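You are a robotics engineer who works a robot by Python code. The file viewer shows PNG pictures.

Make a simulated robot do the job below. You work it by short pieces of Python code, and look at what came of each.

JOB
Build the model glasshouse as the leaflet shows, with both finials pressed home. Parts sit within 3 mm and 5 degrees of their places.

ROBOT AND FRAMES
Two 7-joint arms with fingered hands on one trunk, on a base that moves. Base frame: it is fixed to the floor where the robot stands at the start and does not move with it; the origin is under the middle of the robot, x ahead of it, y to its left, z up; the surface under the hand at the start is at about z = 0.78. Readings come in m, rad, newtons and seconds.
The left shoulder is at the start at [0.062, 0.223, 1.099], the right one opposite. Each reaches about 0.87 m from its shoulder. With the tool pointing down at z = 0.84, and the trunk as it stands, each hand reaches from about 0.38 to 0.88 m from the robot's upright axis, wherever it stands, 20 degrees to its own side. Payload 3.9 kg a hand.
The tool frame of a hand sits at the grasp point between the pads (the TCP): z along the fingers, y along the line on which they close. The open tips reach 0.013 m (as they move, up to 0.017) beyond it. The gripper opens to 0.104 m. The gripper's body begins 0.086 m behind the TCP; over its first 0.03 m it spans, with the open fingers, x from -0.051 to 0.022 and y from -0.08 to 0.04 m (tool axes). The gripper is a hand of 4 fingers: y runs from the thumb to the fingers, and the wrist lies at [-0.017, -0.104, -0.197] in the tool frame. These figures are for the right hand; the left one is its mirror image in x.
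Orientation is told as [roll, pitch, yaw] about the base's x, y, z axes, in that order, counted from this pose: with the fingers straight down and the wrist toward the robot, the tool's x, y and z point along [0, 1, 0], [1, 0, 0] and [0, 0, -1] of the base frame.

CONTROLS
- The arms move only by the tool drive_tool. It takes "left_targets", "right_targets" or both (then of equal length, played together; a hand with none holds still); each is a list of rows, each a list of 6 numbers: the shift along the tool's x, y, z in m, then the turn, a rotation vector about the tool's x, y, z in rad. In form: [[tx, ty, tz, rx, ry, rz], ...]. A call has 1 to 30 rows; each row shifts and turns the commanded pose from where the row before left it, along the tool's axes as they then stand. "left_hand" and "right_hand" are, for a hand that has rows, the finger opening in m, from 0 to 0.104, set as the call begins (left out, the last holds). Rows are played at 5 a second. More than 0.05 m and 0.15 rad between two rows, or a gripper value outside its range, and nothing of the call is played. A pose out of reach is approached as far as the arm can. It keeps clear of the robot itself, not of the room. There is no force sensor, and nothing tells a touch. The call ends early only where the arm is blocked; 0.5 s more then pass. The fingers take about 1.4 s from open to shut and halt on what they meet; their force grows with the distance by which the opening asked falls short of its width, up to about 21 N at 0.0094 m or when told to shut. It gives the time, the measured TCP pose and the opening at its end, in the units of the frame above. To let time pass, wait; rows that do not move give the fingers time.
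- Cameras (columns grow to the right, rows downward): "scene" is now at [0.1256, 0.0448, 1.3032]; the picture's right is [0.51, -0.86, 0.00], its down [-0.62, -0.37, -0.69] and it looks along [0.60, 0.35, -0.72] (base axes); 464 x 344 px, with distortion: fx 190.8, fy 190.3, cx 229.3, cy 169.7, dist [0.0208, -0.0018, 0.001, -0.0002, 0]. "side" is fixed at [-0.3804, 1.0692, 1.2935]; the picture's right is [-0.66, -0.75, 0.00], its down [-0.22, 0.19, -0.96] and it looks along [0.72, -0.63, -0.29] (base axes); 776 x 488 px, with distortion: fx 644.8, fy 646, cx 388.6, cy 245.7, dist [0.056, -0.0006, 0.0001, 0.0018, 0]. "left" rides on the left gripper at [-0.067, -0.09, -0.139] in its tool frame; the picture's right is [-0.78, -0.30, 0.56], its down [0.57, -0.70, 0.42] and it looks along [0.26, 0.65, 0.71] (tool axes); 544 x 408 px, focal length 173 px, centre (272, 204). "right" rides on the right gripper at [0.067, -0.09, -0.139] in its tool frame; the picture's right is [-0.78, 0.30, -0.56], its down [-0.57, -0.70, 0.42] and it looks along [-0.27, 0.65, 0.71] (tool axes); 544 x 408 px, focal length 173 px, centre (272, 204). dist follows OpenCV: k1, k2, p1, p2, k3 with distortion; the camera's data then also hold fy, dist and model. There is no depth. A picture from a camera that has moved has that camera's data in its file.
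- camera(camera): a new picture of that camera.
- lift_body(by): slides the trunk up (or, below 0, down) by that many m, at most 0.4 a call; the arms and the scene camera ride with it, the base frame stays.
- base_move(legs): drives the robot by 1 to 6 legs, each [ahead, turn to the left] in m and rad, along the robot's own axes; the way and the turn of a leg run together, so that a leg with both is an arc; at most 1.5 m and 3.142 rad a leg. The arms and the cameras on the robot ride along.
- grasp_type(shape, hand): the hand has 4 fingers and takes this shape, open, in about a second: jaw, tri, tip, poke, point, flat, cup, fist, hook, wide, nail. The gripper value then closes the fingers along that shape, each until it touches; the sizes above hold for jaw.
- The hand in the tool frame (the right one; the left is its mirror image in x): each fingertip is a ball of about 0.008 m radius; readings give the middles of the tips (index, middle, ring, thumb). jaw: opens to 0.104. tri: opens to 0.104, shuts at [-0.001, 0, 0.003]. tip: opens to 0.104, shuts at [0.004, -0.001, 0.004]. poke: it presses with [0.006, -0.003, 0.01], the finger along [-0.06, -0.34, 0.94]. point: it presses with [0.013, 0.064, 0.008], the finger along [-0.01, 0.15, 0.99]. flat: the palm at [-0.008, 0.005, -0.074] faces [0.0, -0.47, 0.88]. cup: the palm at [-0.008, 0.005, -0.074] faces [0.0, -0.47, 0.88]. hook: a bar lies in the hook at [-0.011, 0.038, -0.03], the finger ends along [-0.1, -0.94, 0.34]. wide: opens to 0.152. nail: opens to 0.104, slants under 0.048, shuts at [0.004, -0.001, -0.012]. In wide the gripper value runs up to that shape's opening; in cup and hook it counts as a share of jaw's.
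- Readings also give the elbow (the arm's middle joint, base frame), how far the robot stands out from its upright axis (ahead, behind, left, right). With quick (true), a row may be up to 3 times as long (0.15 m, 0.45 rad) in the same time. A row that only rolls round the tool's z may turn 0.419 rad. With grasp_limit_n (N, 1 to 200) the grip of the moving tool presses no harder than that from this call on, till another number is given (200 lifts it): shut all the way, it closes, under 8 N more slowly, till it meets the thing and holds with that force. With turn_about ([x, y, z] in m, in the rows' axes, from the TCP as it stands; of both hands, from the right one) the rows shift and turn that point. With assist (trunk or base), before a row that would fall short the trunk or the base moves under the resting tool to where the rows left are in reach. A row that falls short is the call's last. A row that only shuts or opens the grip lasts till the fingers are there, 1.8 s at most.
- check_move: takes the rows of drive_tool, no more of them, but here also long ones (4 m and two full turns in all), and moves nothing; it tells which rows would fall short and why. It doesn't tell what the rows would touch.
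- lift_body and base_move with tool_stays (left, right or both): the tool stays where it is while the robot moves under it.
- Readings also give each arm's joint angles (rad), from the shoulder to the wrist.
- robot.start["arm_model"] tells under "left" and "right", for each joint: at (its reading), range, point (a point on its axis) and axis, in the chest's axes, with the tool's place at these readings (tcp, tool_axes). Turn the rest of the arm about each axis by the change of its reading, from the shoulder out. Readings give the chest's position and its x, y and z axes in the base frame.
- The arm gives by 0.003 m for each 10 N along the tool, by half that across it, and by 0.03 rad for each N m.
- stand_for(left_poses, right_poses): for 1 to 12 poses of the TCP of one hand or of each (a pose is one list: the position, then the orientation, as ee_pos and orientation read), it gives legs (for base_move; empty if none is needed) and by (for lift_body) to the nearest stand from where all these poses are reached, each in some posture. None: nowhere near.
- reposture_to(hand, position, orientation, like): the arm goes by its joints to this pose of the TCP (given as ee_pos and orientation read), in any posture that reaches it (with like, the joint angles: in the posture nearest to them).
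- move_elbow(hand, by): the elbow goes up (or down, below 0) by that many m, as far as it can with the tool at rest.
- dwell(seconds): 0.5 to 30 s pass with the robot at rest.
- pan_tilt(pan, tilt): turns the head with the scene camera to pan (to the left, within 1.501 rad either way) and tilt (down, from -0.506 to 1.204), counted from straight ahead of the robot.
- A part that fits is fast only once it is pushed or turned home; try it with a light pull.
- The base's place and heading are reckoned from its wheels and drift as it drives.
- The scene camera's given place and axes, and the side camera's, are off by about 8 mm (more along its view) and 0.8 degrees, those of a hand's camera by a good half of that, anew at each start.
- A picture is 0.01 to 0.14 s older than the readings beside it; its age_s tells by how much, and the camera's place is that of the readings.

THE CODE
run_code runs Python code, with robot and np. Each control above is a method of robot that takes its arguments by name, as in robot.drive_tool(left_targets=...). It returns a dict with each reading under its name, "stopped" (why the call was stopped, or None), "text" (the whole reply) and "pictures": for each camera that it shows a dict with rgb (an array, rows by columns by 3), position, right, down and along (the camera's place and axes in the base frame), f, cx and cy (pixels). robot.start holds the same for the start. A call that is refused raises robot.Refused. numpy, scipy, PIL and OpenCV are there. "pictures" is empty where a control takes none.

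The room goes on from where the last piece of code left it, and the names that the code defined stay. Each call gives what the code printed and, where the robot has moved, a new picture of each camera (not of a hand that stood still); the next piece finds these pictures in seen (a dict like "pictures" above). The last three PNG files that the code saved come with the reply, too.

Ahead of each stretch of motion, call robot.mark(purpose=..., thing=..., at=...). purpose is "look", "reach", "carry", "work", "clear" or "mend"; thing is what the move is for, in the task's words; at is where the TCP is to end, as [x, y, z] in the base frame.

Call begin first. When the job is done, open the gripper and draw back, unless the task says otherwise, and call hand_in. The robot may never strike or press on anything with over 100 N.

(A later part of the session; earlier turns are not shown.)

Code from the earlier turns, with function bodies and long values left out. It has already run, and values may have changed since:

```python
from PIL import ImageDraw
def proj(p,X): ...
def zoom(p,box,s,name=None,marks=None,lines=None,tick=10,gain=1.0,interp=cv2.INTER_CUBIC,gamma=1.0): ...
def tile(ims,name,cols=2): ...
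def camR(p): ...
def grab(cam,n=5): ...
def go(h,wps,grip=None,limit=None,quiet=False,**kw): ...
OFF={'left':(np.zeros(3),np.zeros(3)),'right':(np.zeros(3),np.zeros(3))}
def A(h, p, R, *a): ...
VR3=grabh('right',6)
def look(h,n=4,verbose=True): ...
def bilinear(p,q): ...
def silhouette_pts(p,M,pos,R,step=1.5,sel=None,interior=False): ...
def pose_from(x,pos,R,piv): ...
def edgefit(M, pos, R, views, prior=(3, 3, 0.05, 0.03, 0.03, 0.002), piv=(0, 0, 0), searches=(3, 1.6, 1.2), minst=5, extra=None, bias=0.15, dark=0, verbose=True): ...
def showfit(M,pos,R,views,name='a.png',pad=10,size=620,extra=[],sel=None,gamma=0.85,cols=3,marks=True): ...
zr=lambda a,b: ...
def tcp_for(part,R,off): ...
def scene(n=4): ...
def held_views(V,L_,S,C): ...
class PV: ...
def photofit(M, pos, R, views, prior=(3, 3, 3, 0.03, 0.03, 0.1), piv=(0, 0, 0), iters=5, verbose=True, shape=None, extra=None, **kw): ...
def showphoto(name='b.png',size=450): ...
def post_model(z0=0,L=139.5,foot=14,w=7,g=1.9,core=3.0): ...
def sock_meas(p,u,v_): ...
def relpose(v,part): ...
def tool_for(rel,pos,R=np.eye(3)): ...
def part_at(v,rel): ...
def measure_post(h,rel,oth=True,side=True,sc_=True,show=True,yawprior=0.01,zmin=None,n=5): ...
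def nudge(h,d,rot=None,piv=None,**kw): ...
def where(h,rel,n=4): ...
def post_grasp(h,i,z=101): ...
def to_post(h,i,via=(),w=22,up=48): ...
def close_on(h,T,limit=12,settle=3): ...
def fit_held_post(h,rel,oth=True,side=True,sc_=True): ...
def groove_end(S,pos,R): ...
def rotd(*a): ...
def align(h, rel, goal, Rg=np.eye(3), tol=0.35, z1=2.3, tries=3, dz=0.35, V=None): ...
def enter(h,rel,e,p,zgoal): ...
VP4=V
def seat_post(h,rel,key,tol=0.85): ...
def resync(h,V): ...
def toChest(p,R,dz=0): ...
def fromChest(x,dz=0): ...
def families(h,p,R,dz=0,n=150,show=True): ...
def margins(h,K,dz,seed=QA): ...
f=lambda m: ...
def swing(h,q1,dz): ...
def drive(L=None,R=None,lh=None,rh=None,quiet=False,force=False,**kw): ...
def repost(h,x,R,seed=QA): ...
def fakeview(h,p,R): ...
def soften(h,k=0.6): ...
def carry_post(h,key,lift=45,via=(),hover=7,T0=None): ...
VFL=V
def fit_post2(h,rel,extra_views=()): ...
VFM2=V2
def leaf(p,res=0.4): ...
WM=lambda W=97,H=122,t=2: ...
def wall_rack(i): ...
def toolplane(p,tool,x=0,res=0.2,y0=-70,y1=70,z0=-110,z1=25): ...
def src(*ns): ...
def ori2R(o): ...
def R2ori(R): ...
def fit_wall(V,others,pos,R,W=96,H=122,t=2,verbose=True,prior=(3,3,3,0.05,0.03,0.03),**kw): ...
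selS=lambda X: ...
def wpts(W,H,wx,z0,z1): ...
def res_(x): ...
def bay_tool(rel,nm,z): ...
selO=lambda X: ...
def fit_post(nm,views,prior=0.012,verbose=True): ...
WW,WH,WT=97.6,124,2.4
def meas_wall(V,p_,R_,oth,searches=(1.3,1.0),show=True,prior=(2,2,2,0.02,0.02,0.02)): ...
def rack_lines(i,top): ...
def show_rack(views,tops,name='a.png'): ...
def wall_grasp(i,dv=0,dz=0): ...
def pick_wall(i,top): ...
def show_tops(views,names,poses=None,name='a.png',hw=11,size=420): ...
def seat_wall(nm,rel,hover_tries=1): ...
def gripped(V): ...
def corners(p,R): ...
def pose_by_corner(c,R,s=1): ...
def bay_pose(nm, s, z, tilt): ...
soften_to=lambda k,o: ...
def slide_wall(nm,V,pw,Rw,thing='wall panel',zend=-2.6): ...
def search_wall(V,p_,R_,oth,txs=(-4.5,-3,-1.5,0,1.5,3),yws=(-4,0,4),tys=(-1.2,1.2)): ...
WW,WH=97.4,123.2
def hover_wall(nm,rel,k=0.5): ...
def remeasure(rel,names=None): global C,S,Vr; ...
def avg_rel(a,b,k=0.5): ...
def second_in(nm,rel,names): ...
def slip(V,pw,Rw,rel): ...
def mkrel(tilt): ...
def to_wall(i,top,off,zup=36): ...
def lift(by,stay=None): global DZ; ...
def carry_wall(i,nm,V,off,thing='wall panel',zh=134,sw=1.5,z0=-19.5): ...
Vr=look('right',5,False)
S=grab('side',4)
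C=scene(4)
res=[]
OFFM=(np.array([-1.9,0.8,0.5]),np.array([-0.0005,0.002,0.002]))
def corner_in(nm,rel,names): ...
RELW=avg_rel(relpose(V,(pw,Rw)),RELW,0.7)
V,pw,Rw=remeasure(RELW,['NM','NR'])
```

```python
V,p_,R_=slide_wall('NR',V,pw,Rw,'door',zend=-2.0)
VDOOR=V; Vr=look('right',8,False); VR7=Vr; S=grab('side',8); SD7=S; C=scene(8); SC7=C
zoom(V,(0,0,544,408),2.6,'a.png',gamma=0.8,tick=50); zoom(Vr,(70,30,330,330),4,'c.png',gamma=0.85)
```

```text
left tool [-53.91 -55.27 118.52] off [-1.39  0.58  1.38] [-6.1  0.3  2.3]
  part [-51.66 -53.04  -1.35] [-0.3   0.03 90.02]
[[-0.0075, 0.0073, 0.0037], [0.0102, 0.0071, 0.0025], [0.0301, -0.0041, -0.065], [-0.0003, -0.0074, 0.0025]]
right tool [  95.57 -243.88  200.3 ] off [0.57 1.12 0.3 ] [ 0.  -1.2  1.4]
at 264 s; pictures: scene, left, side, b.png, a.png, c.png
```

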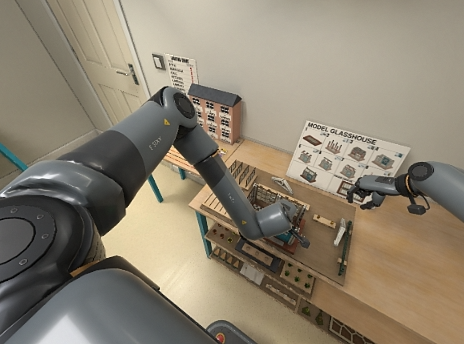

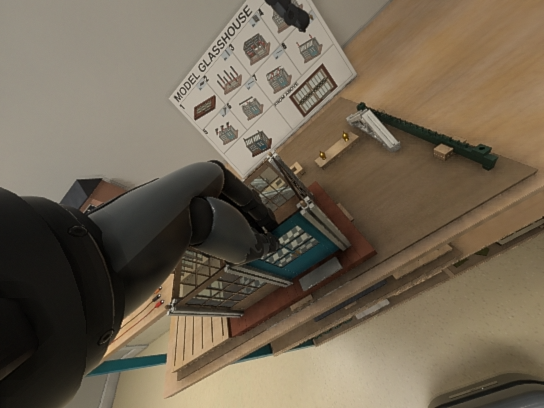

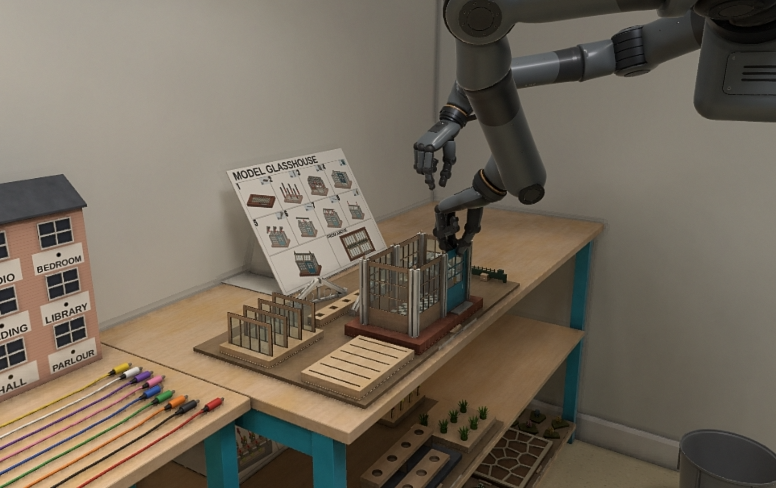

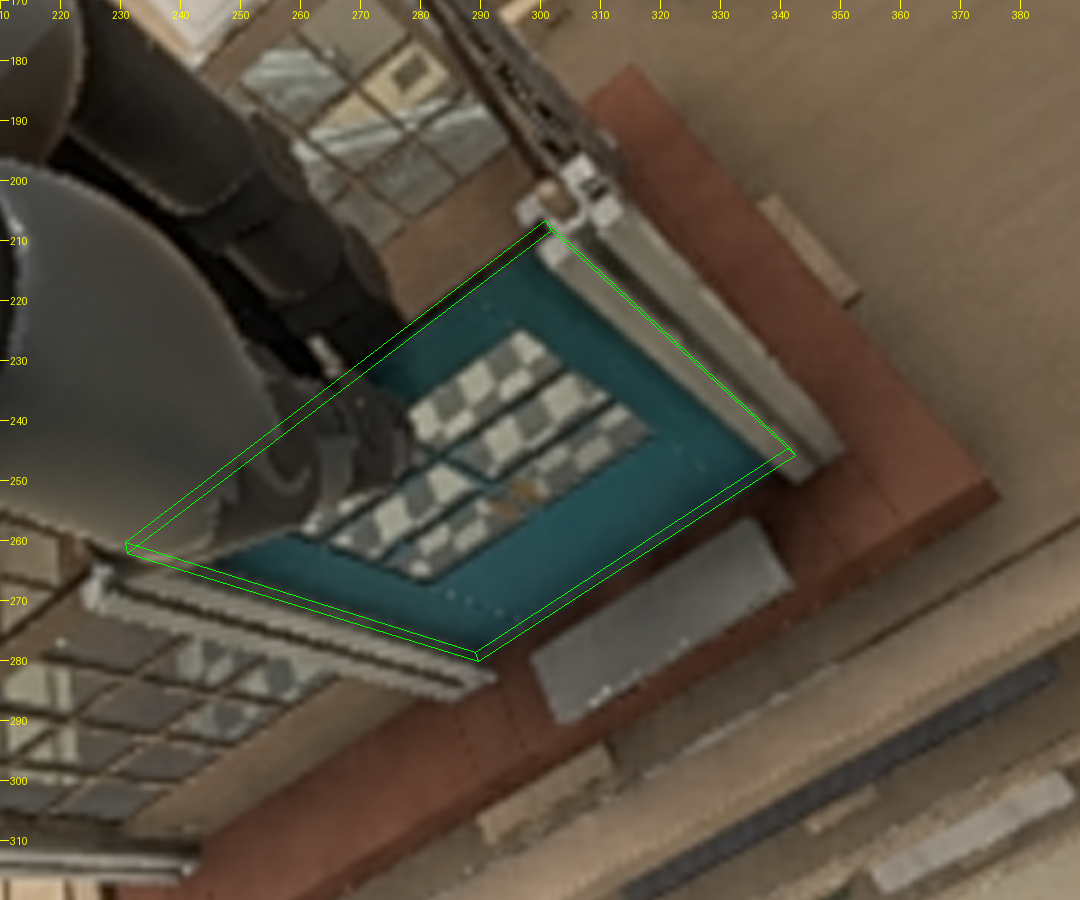

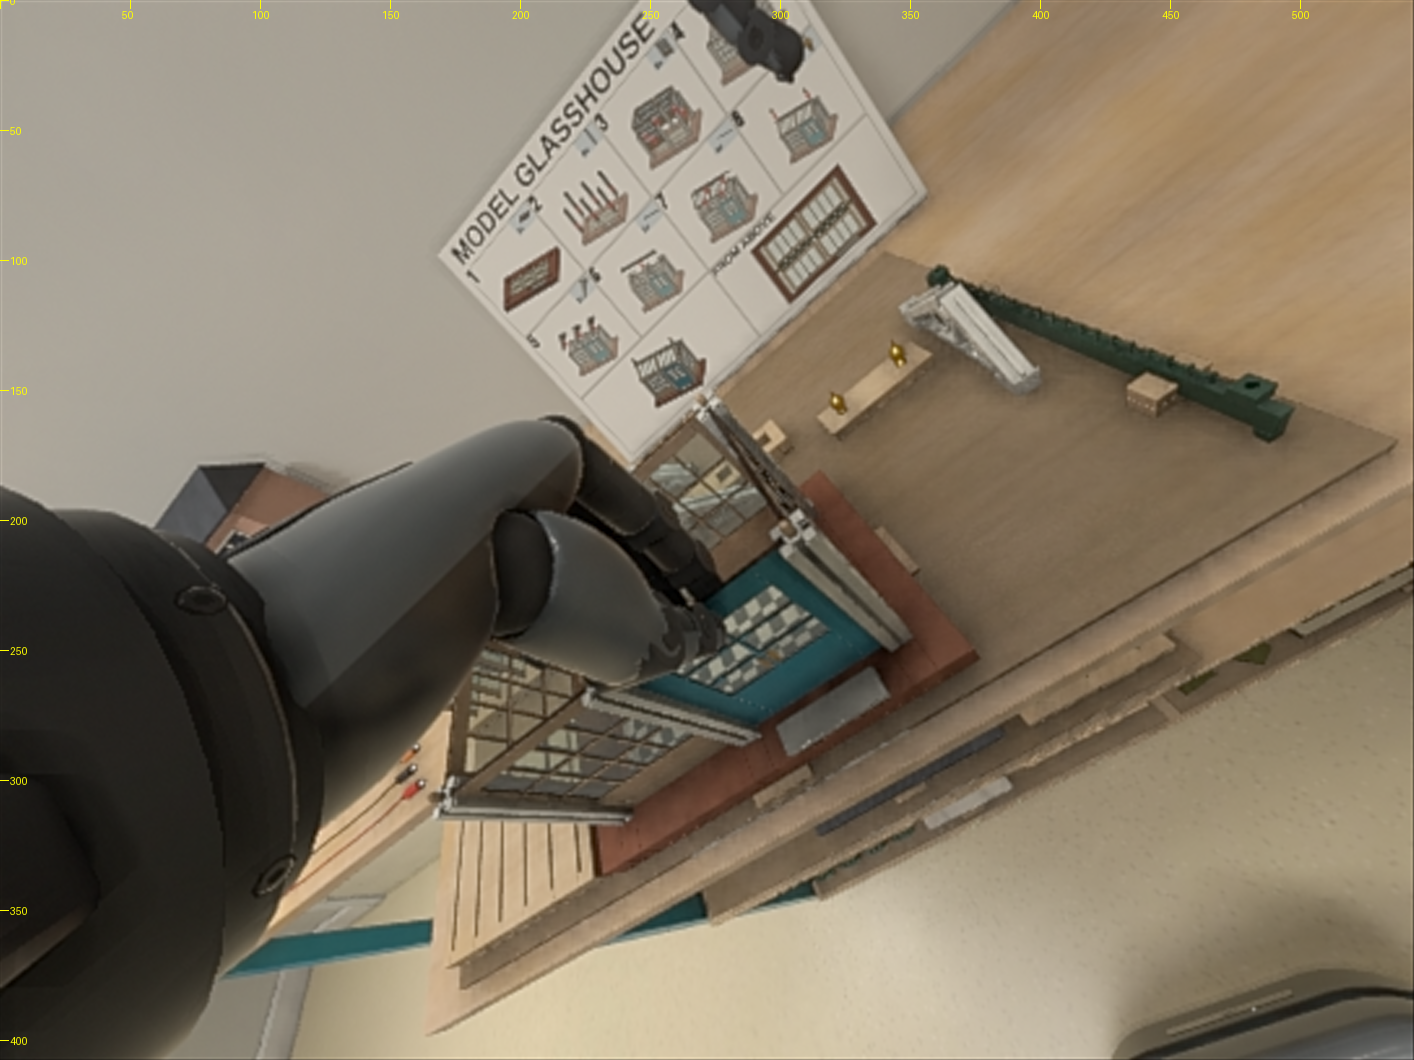

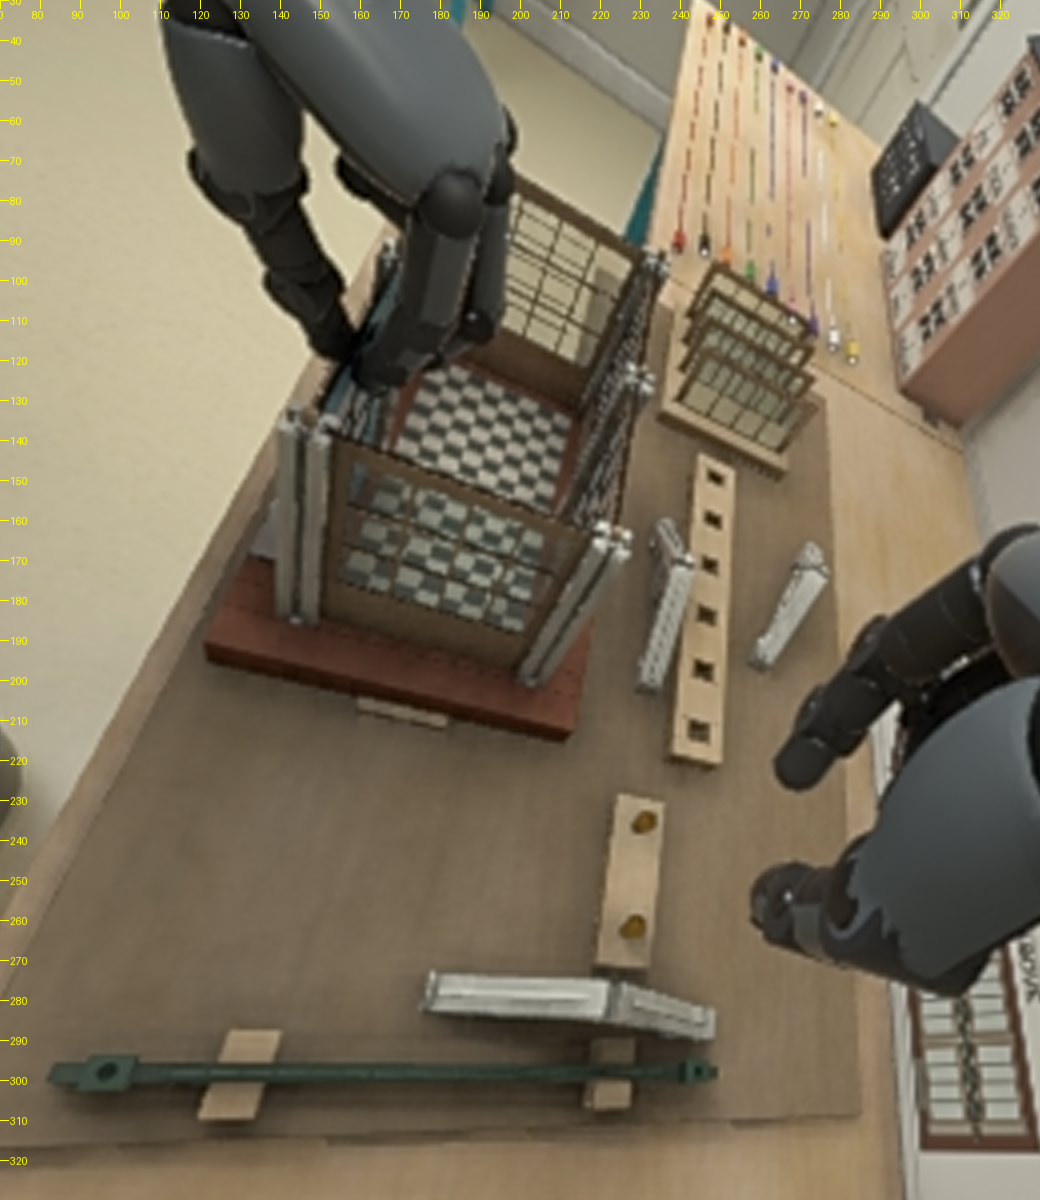

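```python
ALLV={k:v for k,v in globals().items() if isinstance(v,dict) and 'rgbf' in v and 'position' in v and 'cam' in v}
TR={'t1':np.array([118,-5,0.]),'t2':np.array([215,30,0.]),'t3':np.array([100,-270,0.])}
def best_views(X,n=8,half=60):
    out=[];seenid=set()
    for k,v in ALLV.items():
        if id(v) in seenid: continue
        seenid.add(id(v))
        c=(X-v['position'])@camR(v).T
        if c[2]<50: continue
        q=proj(v,X)[0]; H_,W_=v['rgbf'].shape[:2]
        if 5<q[0]<W_-5 and 5<q[1]<H_-5: out.append((v['f']/c[2],k,np.round(v['position']),len(v['ck'])))
    out.sort(key=lambda a:-a[0]); return out[:n]
for t_,X in TR.items():
    bv=best_views(X,12); print(t_,[(round(a[0],2),a[1],a[3]) for a in bv])
def show_views(X,names,half=75,size=450,name='a.png',cols=4,lines=None,gamma=0.9,tick=10):
    ims=[]
    for k in names:
        v=ALLV[k] if isinstance(k,str) else k; c=(X-v['position'])@camR(v).T; q=proj(v,X)[0]; h_=half*v['f']/c[2]
        im=zoom(v,(q[0]-h_,q[1]-h_,q[0]+h_,q[1]+h_),size/(2*h_),gamma=gamma,lines=lines,tick=tick); ImageDraw.Draw(im).text((size-60,size-12),k if isinstance(k,str) else v['cam'],fill=(0,255,255)); ims.append(im)
    tile(ims,name,cols)
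for (t_,X),nm in zip(TR.items(),('a.png','b.png','c.png')):
    show_views(X,[a[1] for a in best_views(X,16)],name=nm,size=400)
```

```text
t1 [(np.float64(0.97), 'VLp1', 13), (np.float64(0.93), 'VR6', 19), (np.float64(0.93), 'VG4', 19), (np.float64(0.92), 'VG5', 17), (np.float64(0.87), 'VG', 37), (np.float64(0.87), 'VLp2', 27), (np.float64(0.87), 'v', 37), (np.float64(0.87), 'VR3', 37), (np.float64(0.86), 'VG2', 39), (np.float64(0.85), 'VG3', 39), (np.float64(0.83), 'VR4', 41), (np.float64(0.8), 'VR5', 44)]
t2 [(np.float64(0.78), 'VR6', 19), (np.float64(0.77), 'VG4', 19), (np.float64(0.77), 'VG5', 17), (np.float64(0.71), 'VLp1', 13), (np.float64(0.69), 'VG', 37), (np.float64(0.69), 'v', 37), (np.float64(0.68), 'VR3', 37), (np.float64(0.68), 'VG2', 39), (np.float64(0.67), 'VG3', 39), (np.float64(0.66), 'VP4', 39), (np.float64(0.66), 'VR4', 41), (np.float64(0.65), 'VLp2', 27)]
t3 [(np.float64(0.67), 'VR3', 37), (np.float64(0.67), 'VG2', 39), (np.float64(0.67), 'VG', 37), (np.float64(0.67), 'v', 37), (np.float64(0.67), 'VG3', 39), (np.float64(0.64), 'VR4', 41), (np.float64(0.63), 'VR5', 44), (np.float64(0.59), 'VR6', 19), (np.float64(0.59), 'VG4', 19), (np.float64(0.59), 'VG5', 17), (np.float64(0.57), 'VR2', 60), (np.float64(0.55), 'O', 119)]
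at 264 s; pictures: a.png, b.png, c.png
```

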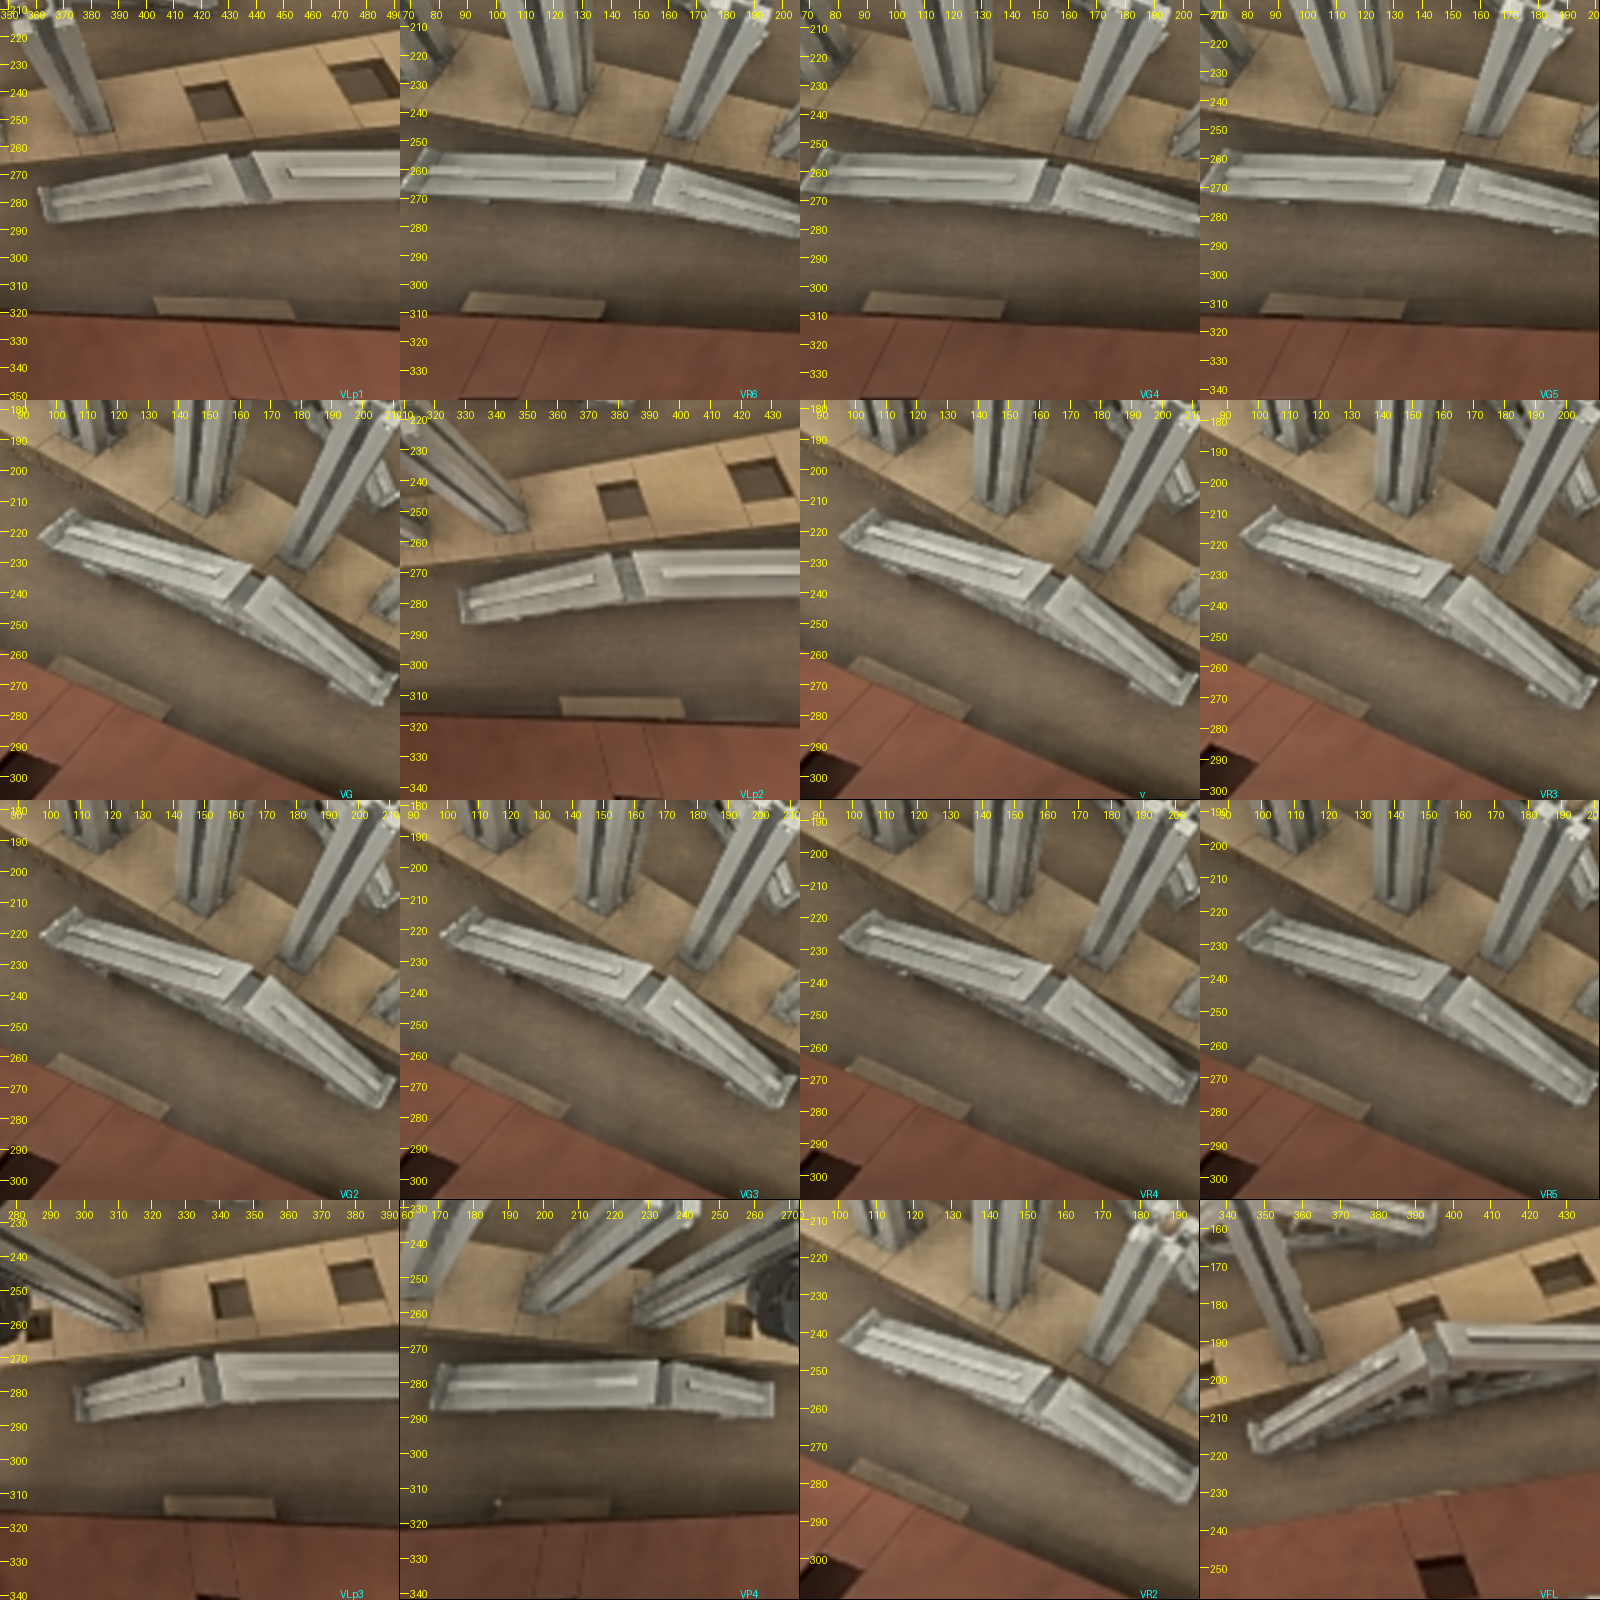

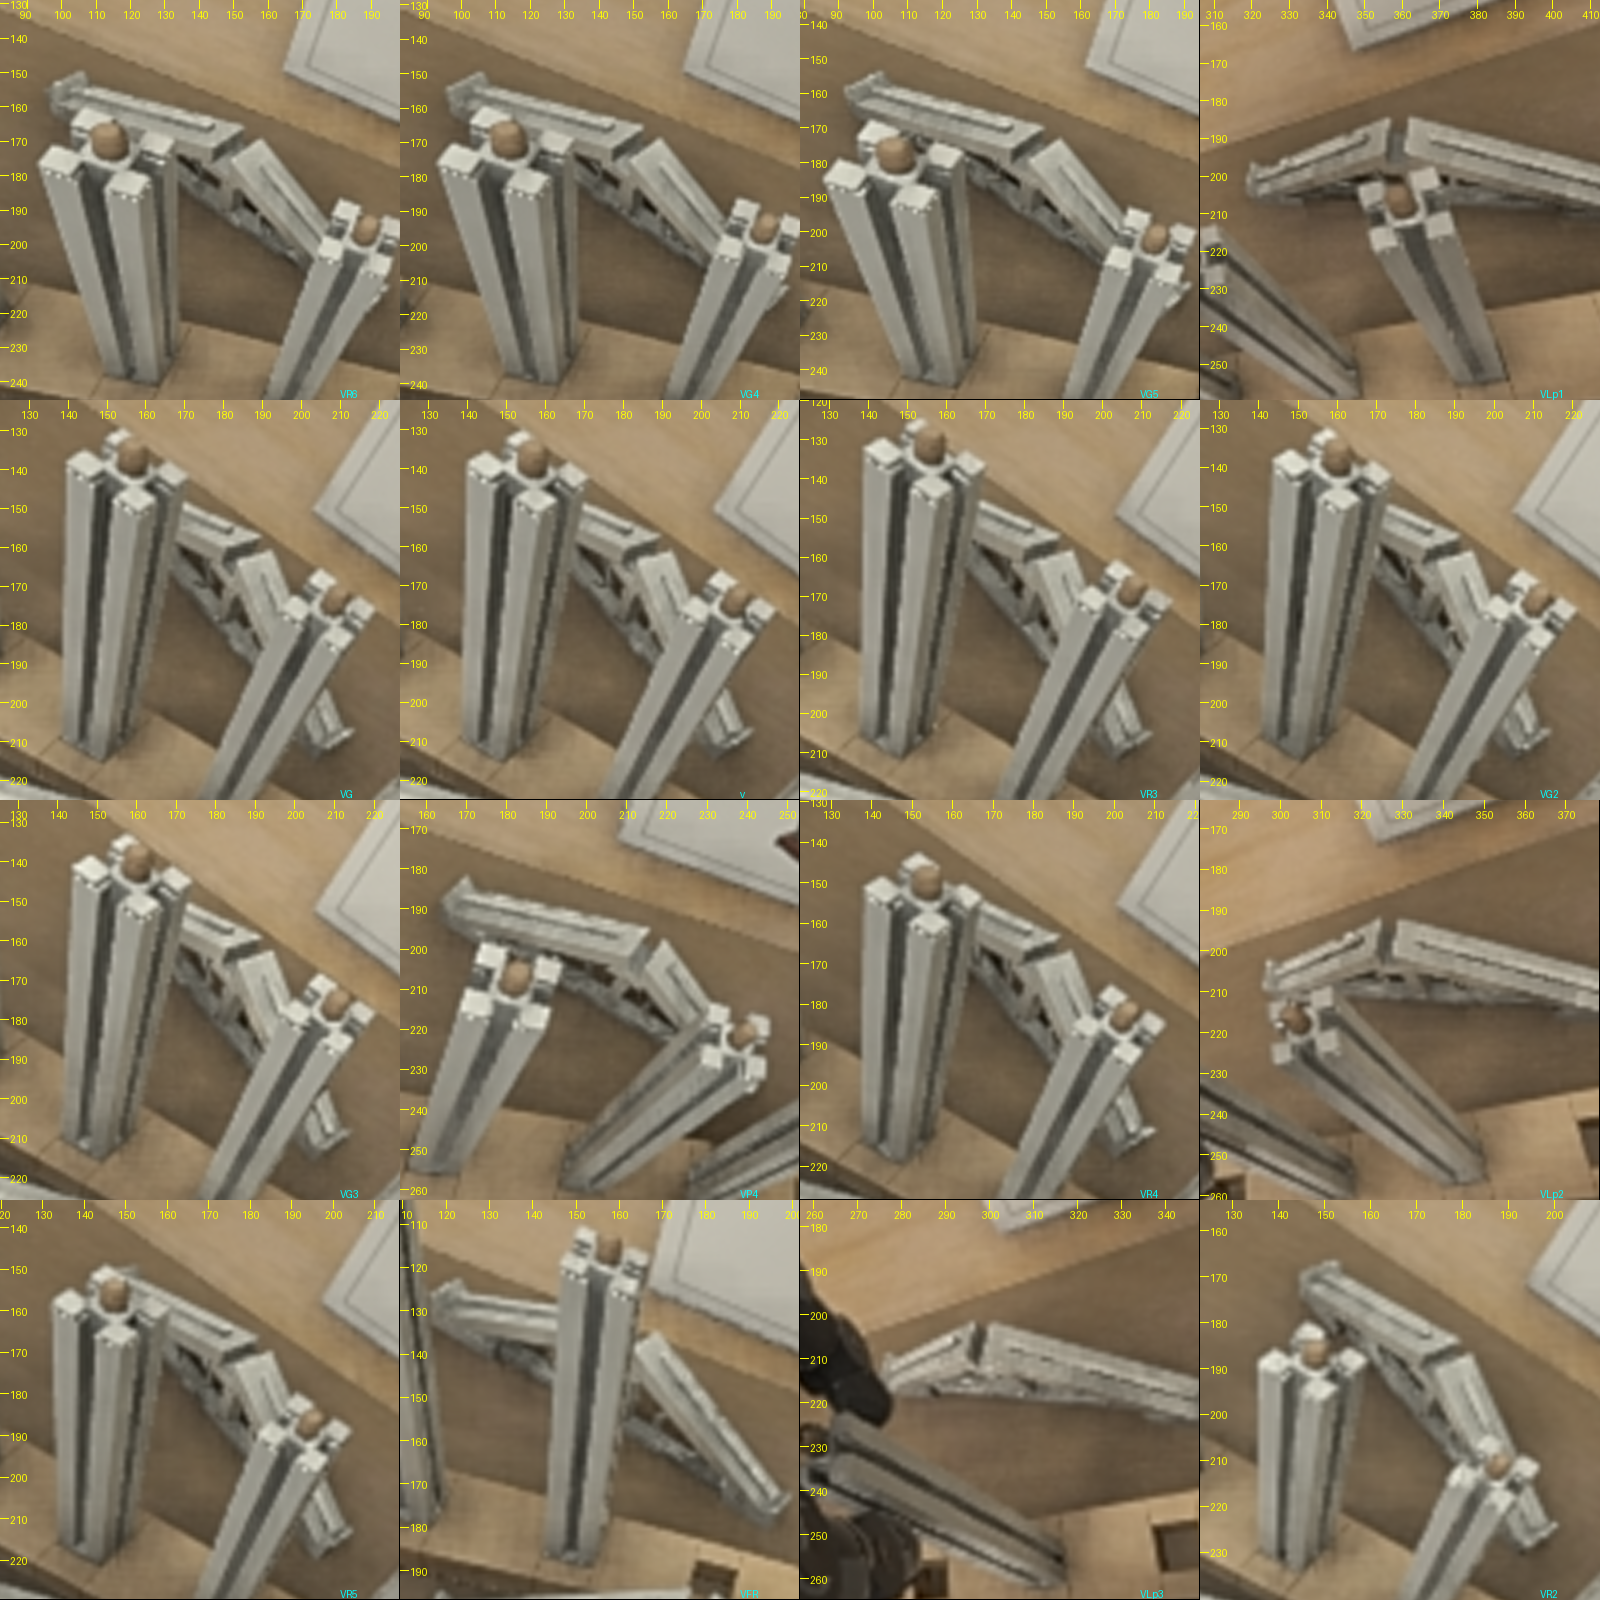

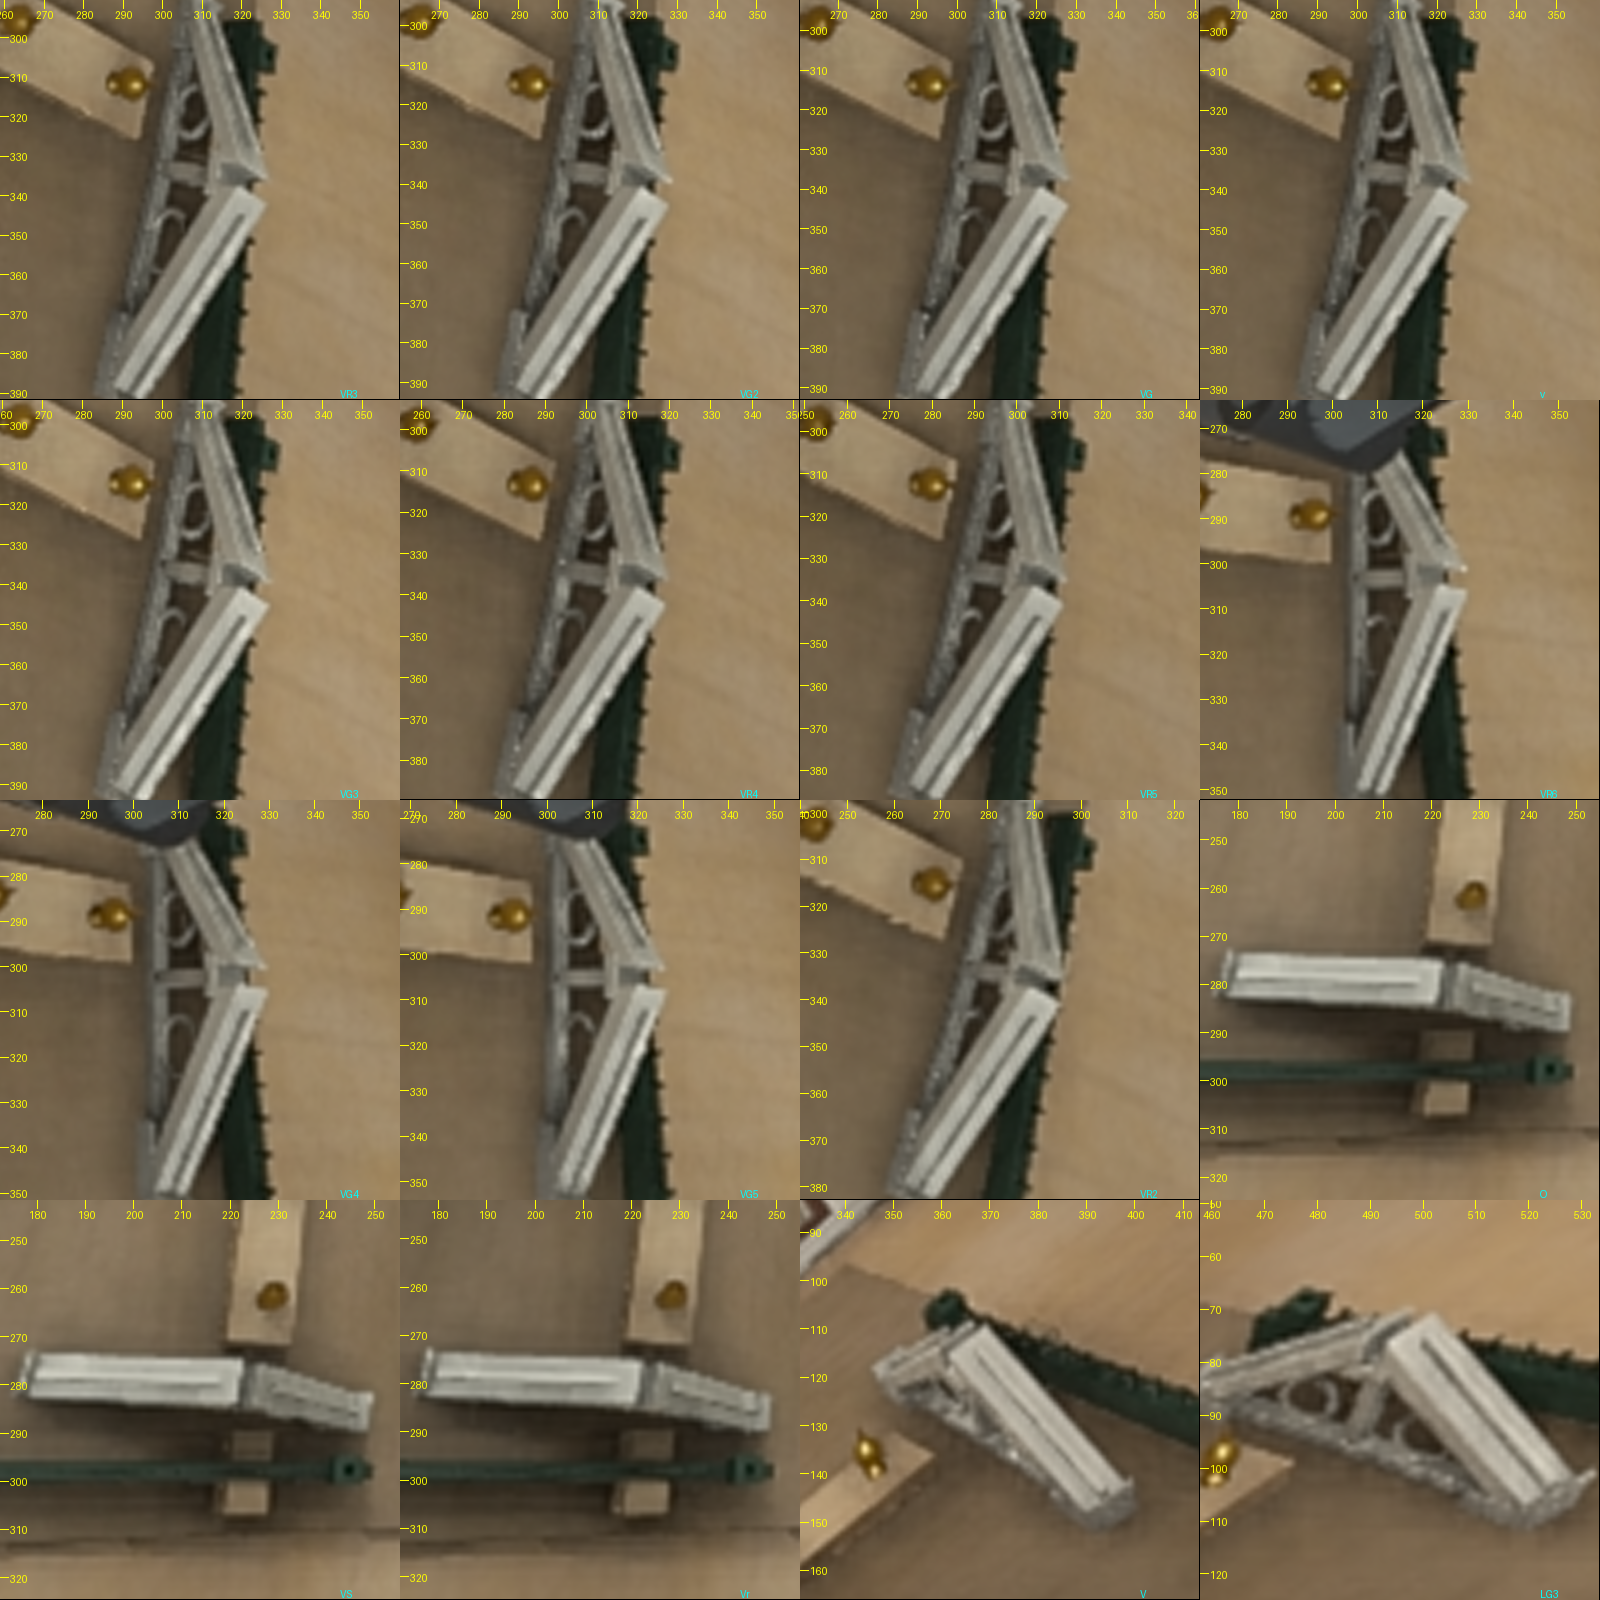

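```python
zoom(VR3,(270,275,345,408),9,'a.png',gamma=0.9)
zoom(VR3,(90,195,215,290),11,'b.png',gamma=0.9)
print([(k,np.round(v['position']).tolist()) for k,v in ALLV.items() if v['cam'] in('left','right')])
show_views(TR['t2'],['VFL','VFM','VFM2','VLhigh','VW0','SD7','SC7','VR7'],name='c.png',size=480,half=80)
```

```text
[('v', [63.0, -38.0, 241.0]), ('VR2', [68.0, -38.0, 308.0]), ('VR3', [59.0, -43.0, 240.0]), ('VG', [63.0, -39.0, 240.0]), ('VH', [-117.0, -11.0, 273.0]), ('VR4', [63.0, -39.0, 256.0]), ('VL2', [-152.0, 117.0, 396.0]), ('VG2', [61.0, -38.0, 241.0]), ('LG2', [-152.0, 117.0, 396.0]), ('VG3', [61.0, -38.0, 244.0]), ('LG3', [-150.0, 117.0, 396.0]), ('VR5', [64.0, -44.0, 268.0]), ('LG4', [-152.0, 117.0, 396.0]), ('VR6', [86.0, -19.0, 244.0]), ('VG4', [85.0, -19.0, 245.0]), ('LG5', [-152.0, 117.0, 397.0]), ('VG5', [89.0, -21.0, 250.0]), ('LG6', [-152.0, 117.0, 396.0]), ('LH', [-152.0, 117.0, 396.0]), ('V', [-159.0, -123.0, 251.0]), ('Lv', [-152.0, 117.0, 397.0]), ('Lv3', [-152.0, 117.0, 397.0]), ('V2', [-16.0, -100.0, 238.0]), ('VP4', [94.0, 72.0, 249.0]), ('VFR', [-7.0, -7.0, 267.0]), ('VS', [-4.0, -305.0, 343.0]), ('VLhigh', [79.0, 19.0, 337.0]), ('VLp1', [95.0, 15.0, 246.0]), ('VLp2', [92.0, -27.0, 245.0]), ('O', [-3.0, -304.0, 343.0]), ('VFL', [-9.0, 8.0, 264.0]), ('VLp3', [94.0, -73.0, 244.0]), ('VFM', [-9.0, -95.0, 264.0]), ('VFM2', [-16.0, -100.0, 238.0]), ('VW1', [-90.0, 392.0, 263.0]), ('VWG', [-90.0, 389.0, 241.0]), ('Vr', [-4.0, -304.0, 344.0]), ('VW0', [-91.0, 390.0, 301.0]), ('VDOOR', [-159.0, -123.0, 251.0]), ('VR7', [-4.0, -304.0, 344.0])]
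at 264 s; pictures: a.png, b.png, c.png
```

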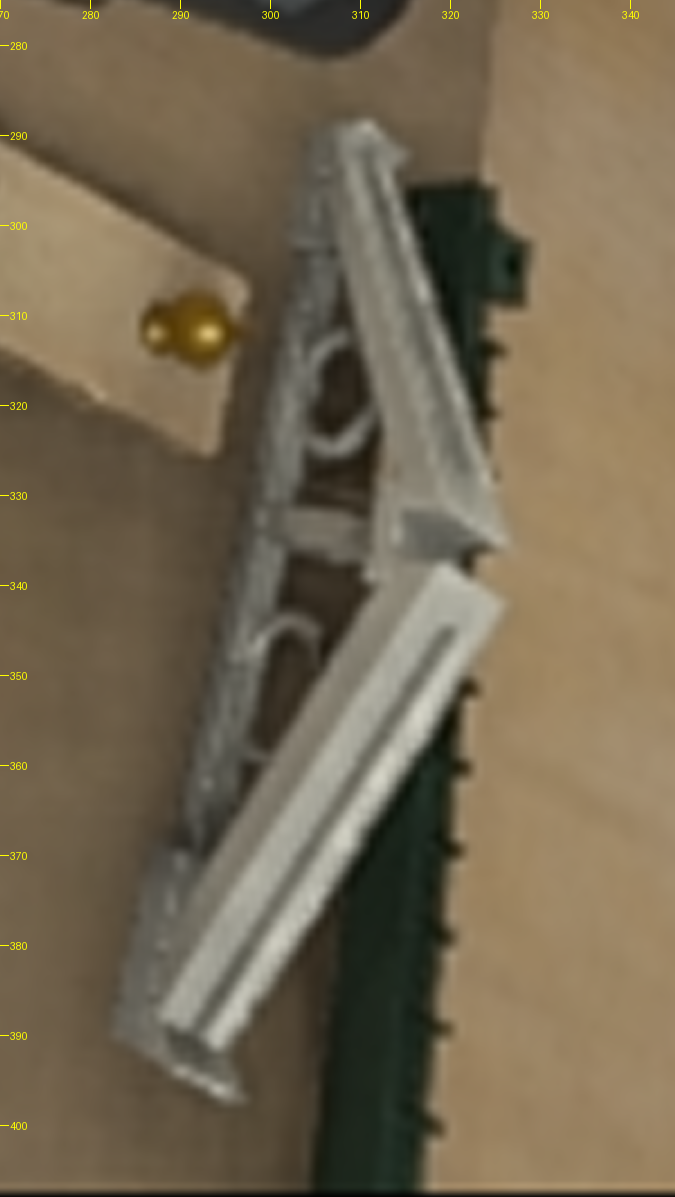

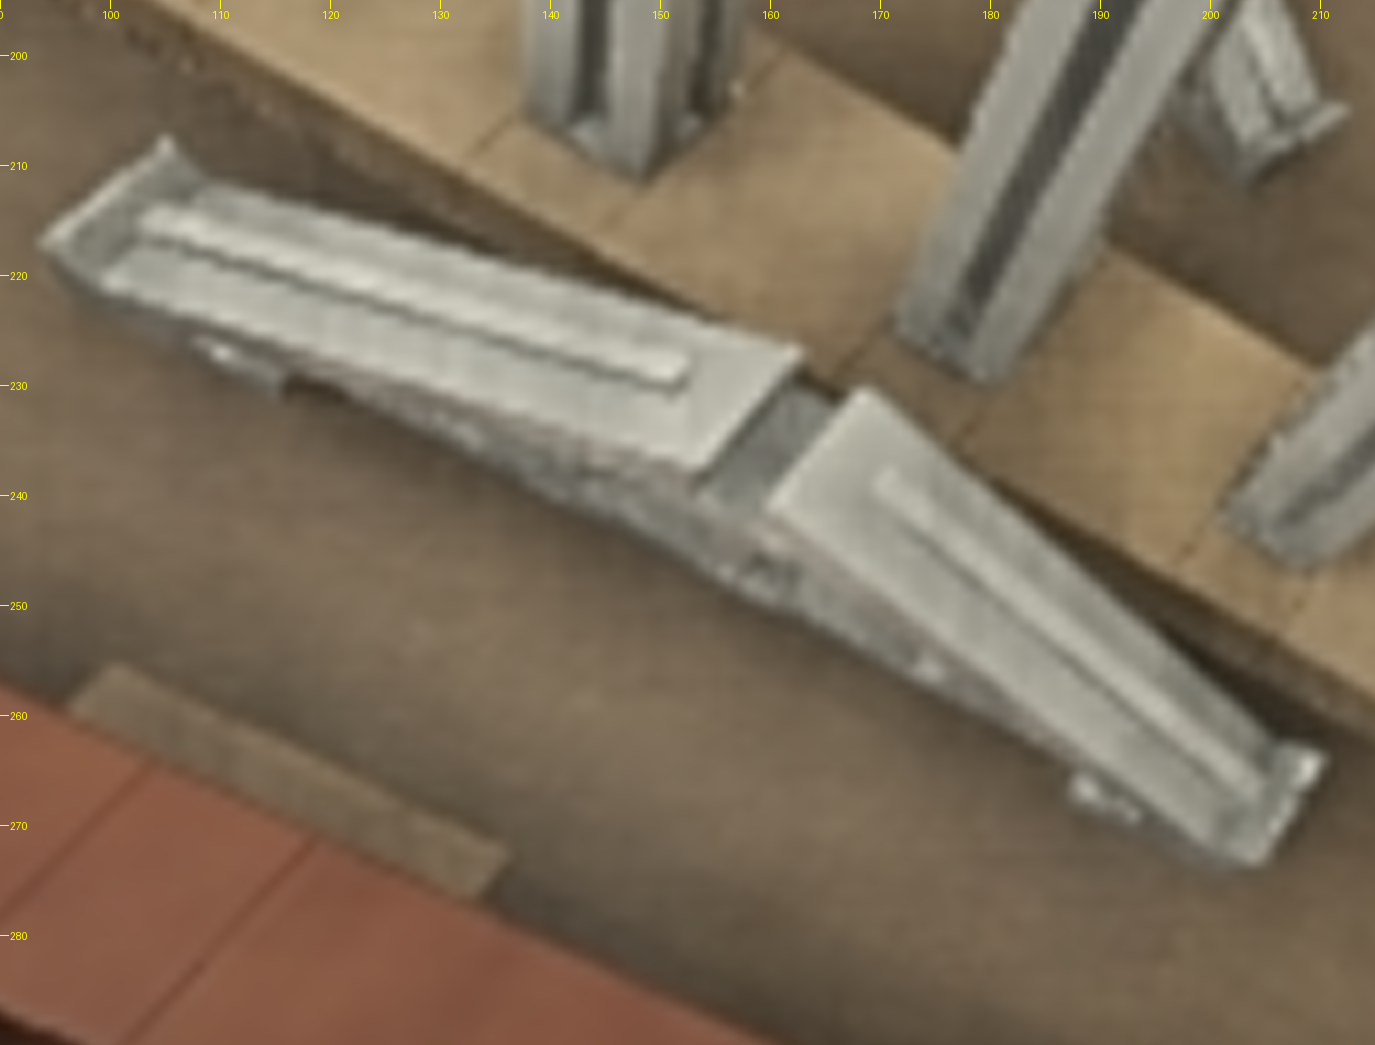

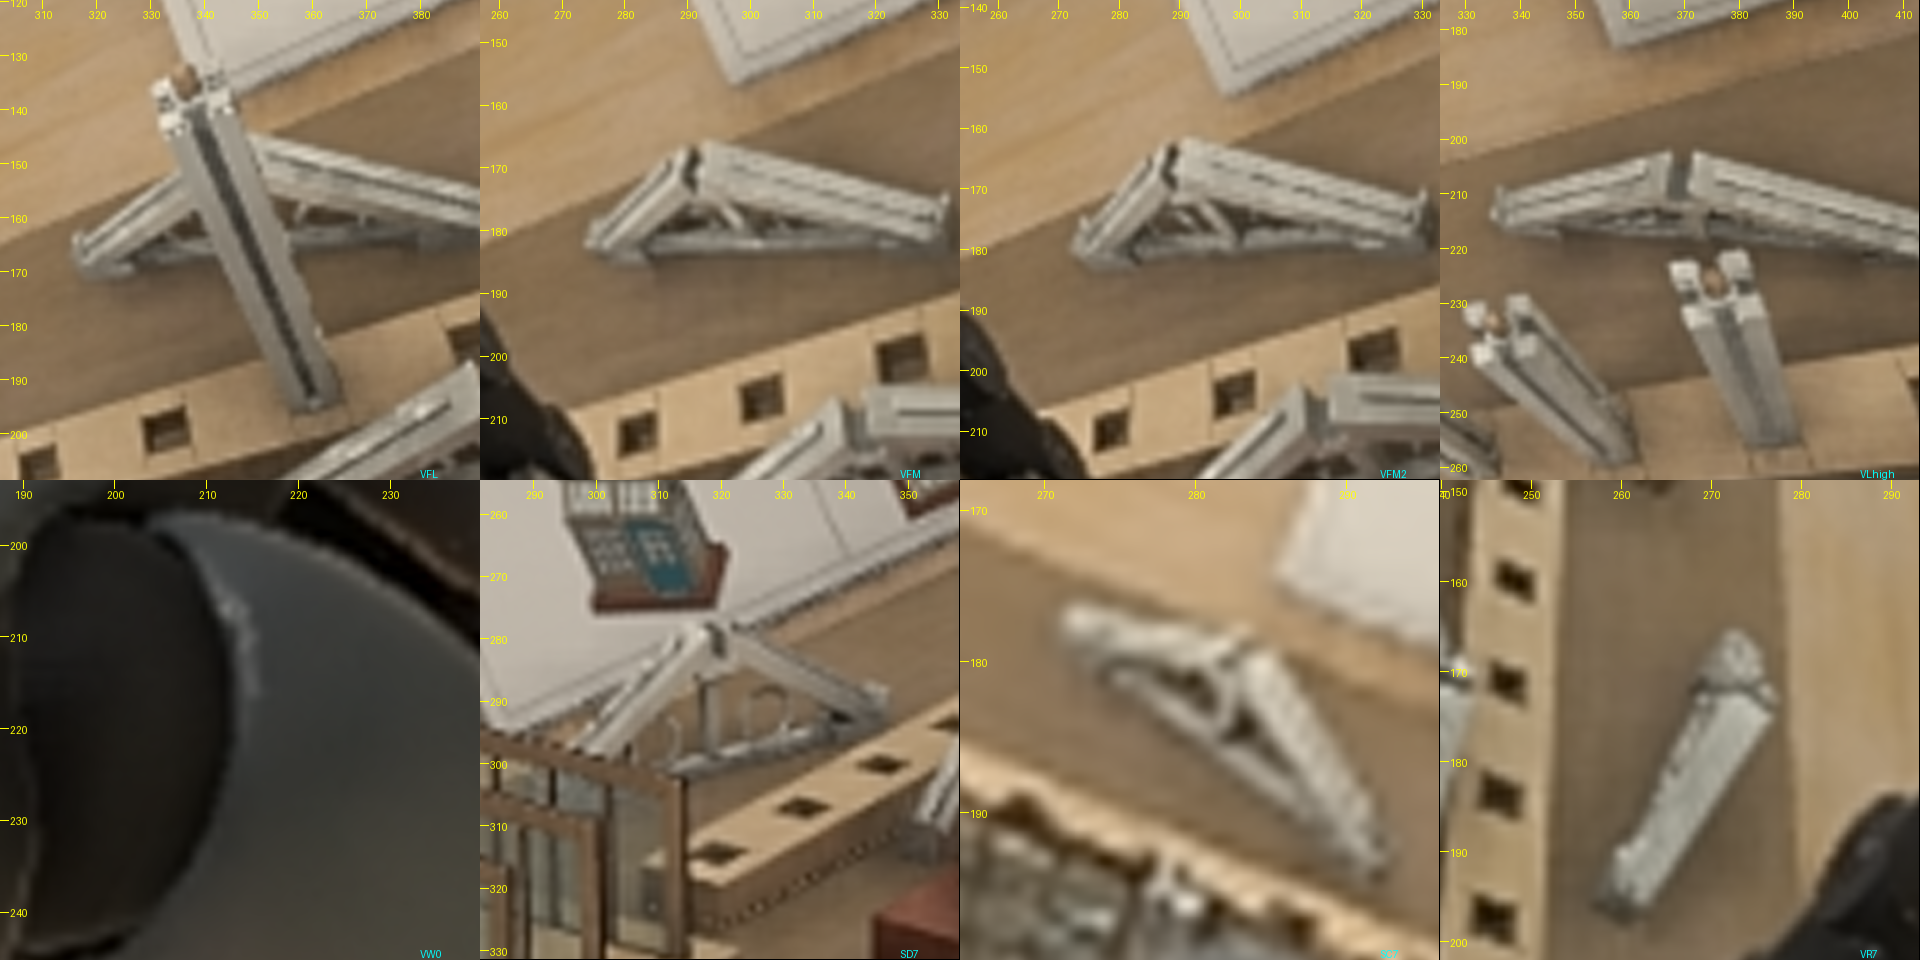

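```python
zoom(VP4,(160,260,275,305),12,'a.png',gamma=0.9,tick=5)
zoom(VFL,(340,165,470,230),11,'b.png',gamma=0.9,tick=5)
zoom(VFM2,(275,185,385,250),12,'c.png',gamma=0.9,tick=5)
```

```text
at 264 s; pictures: a.png, b.png, c.png
```

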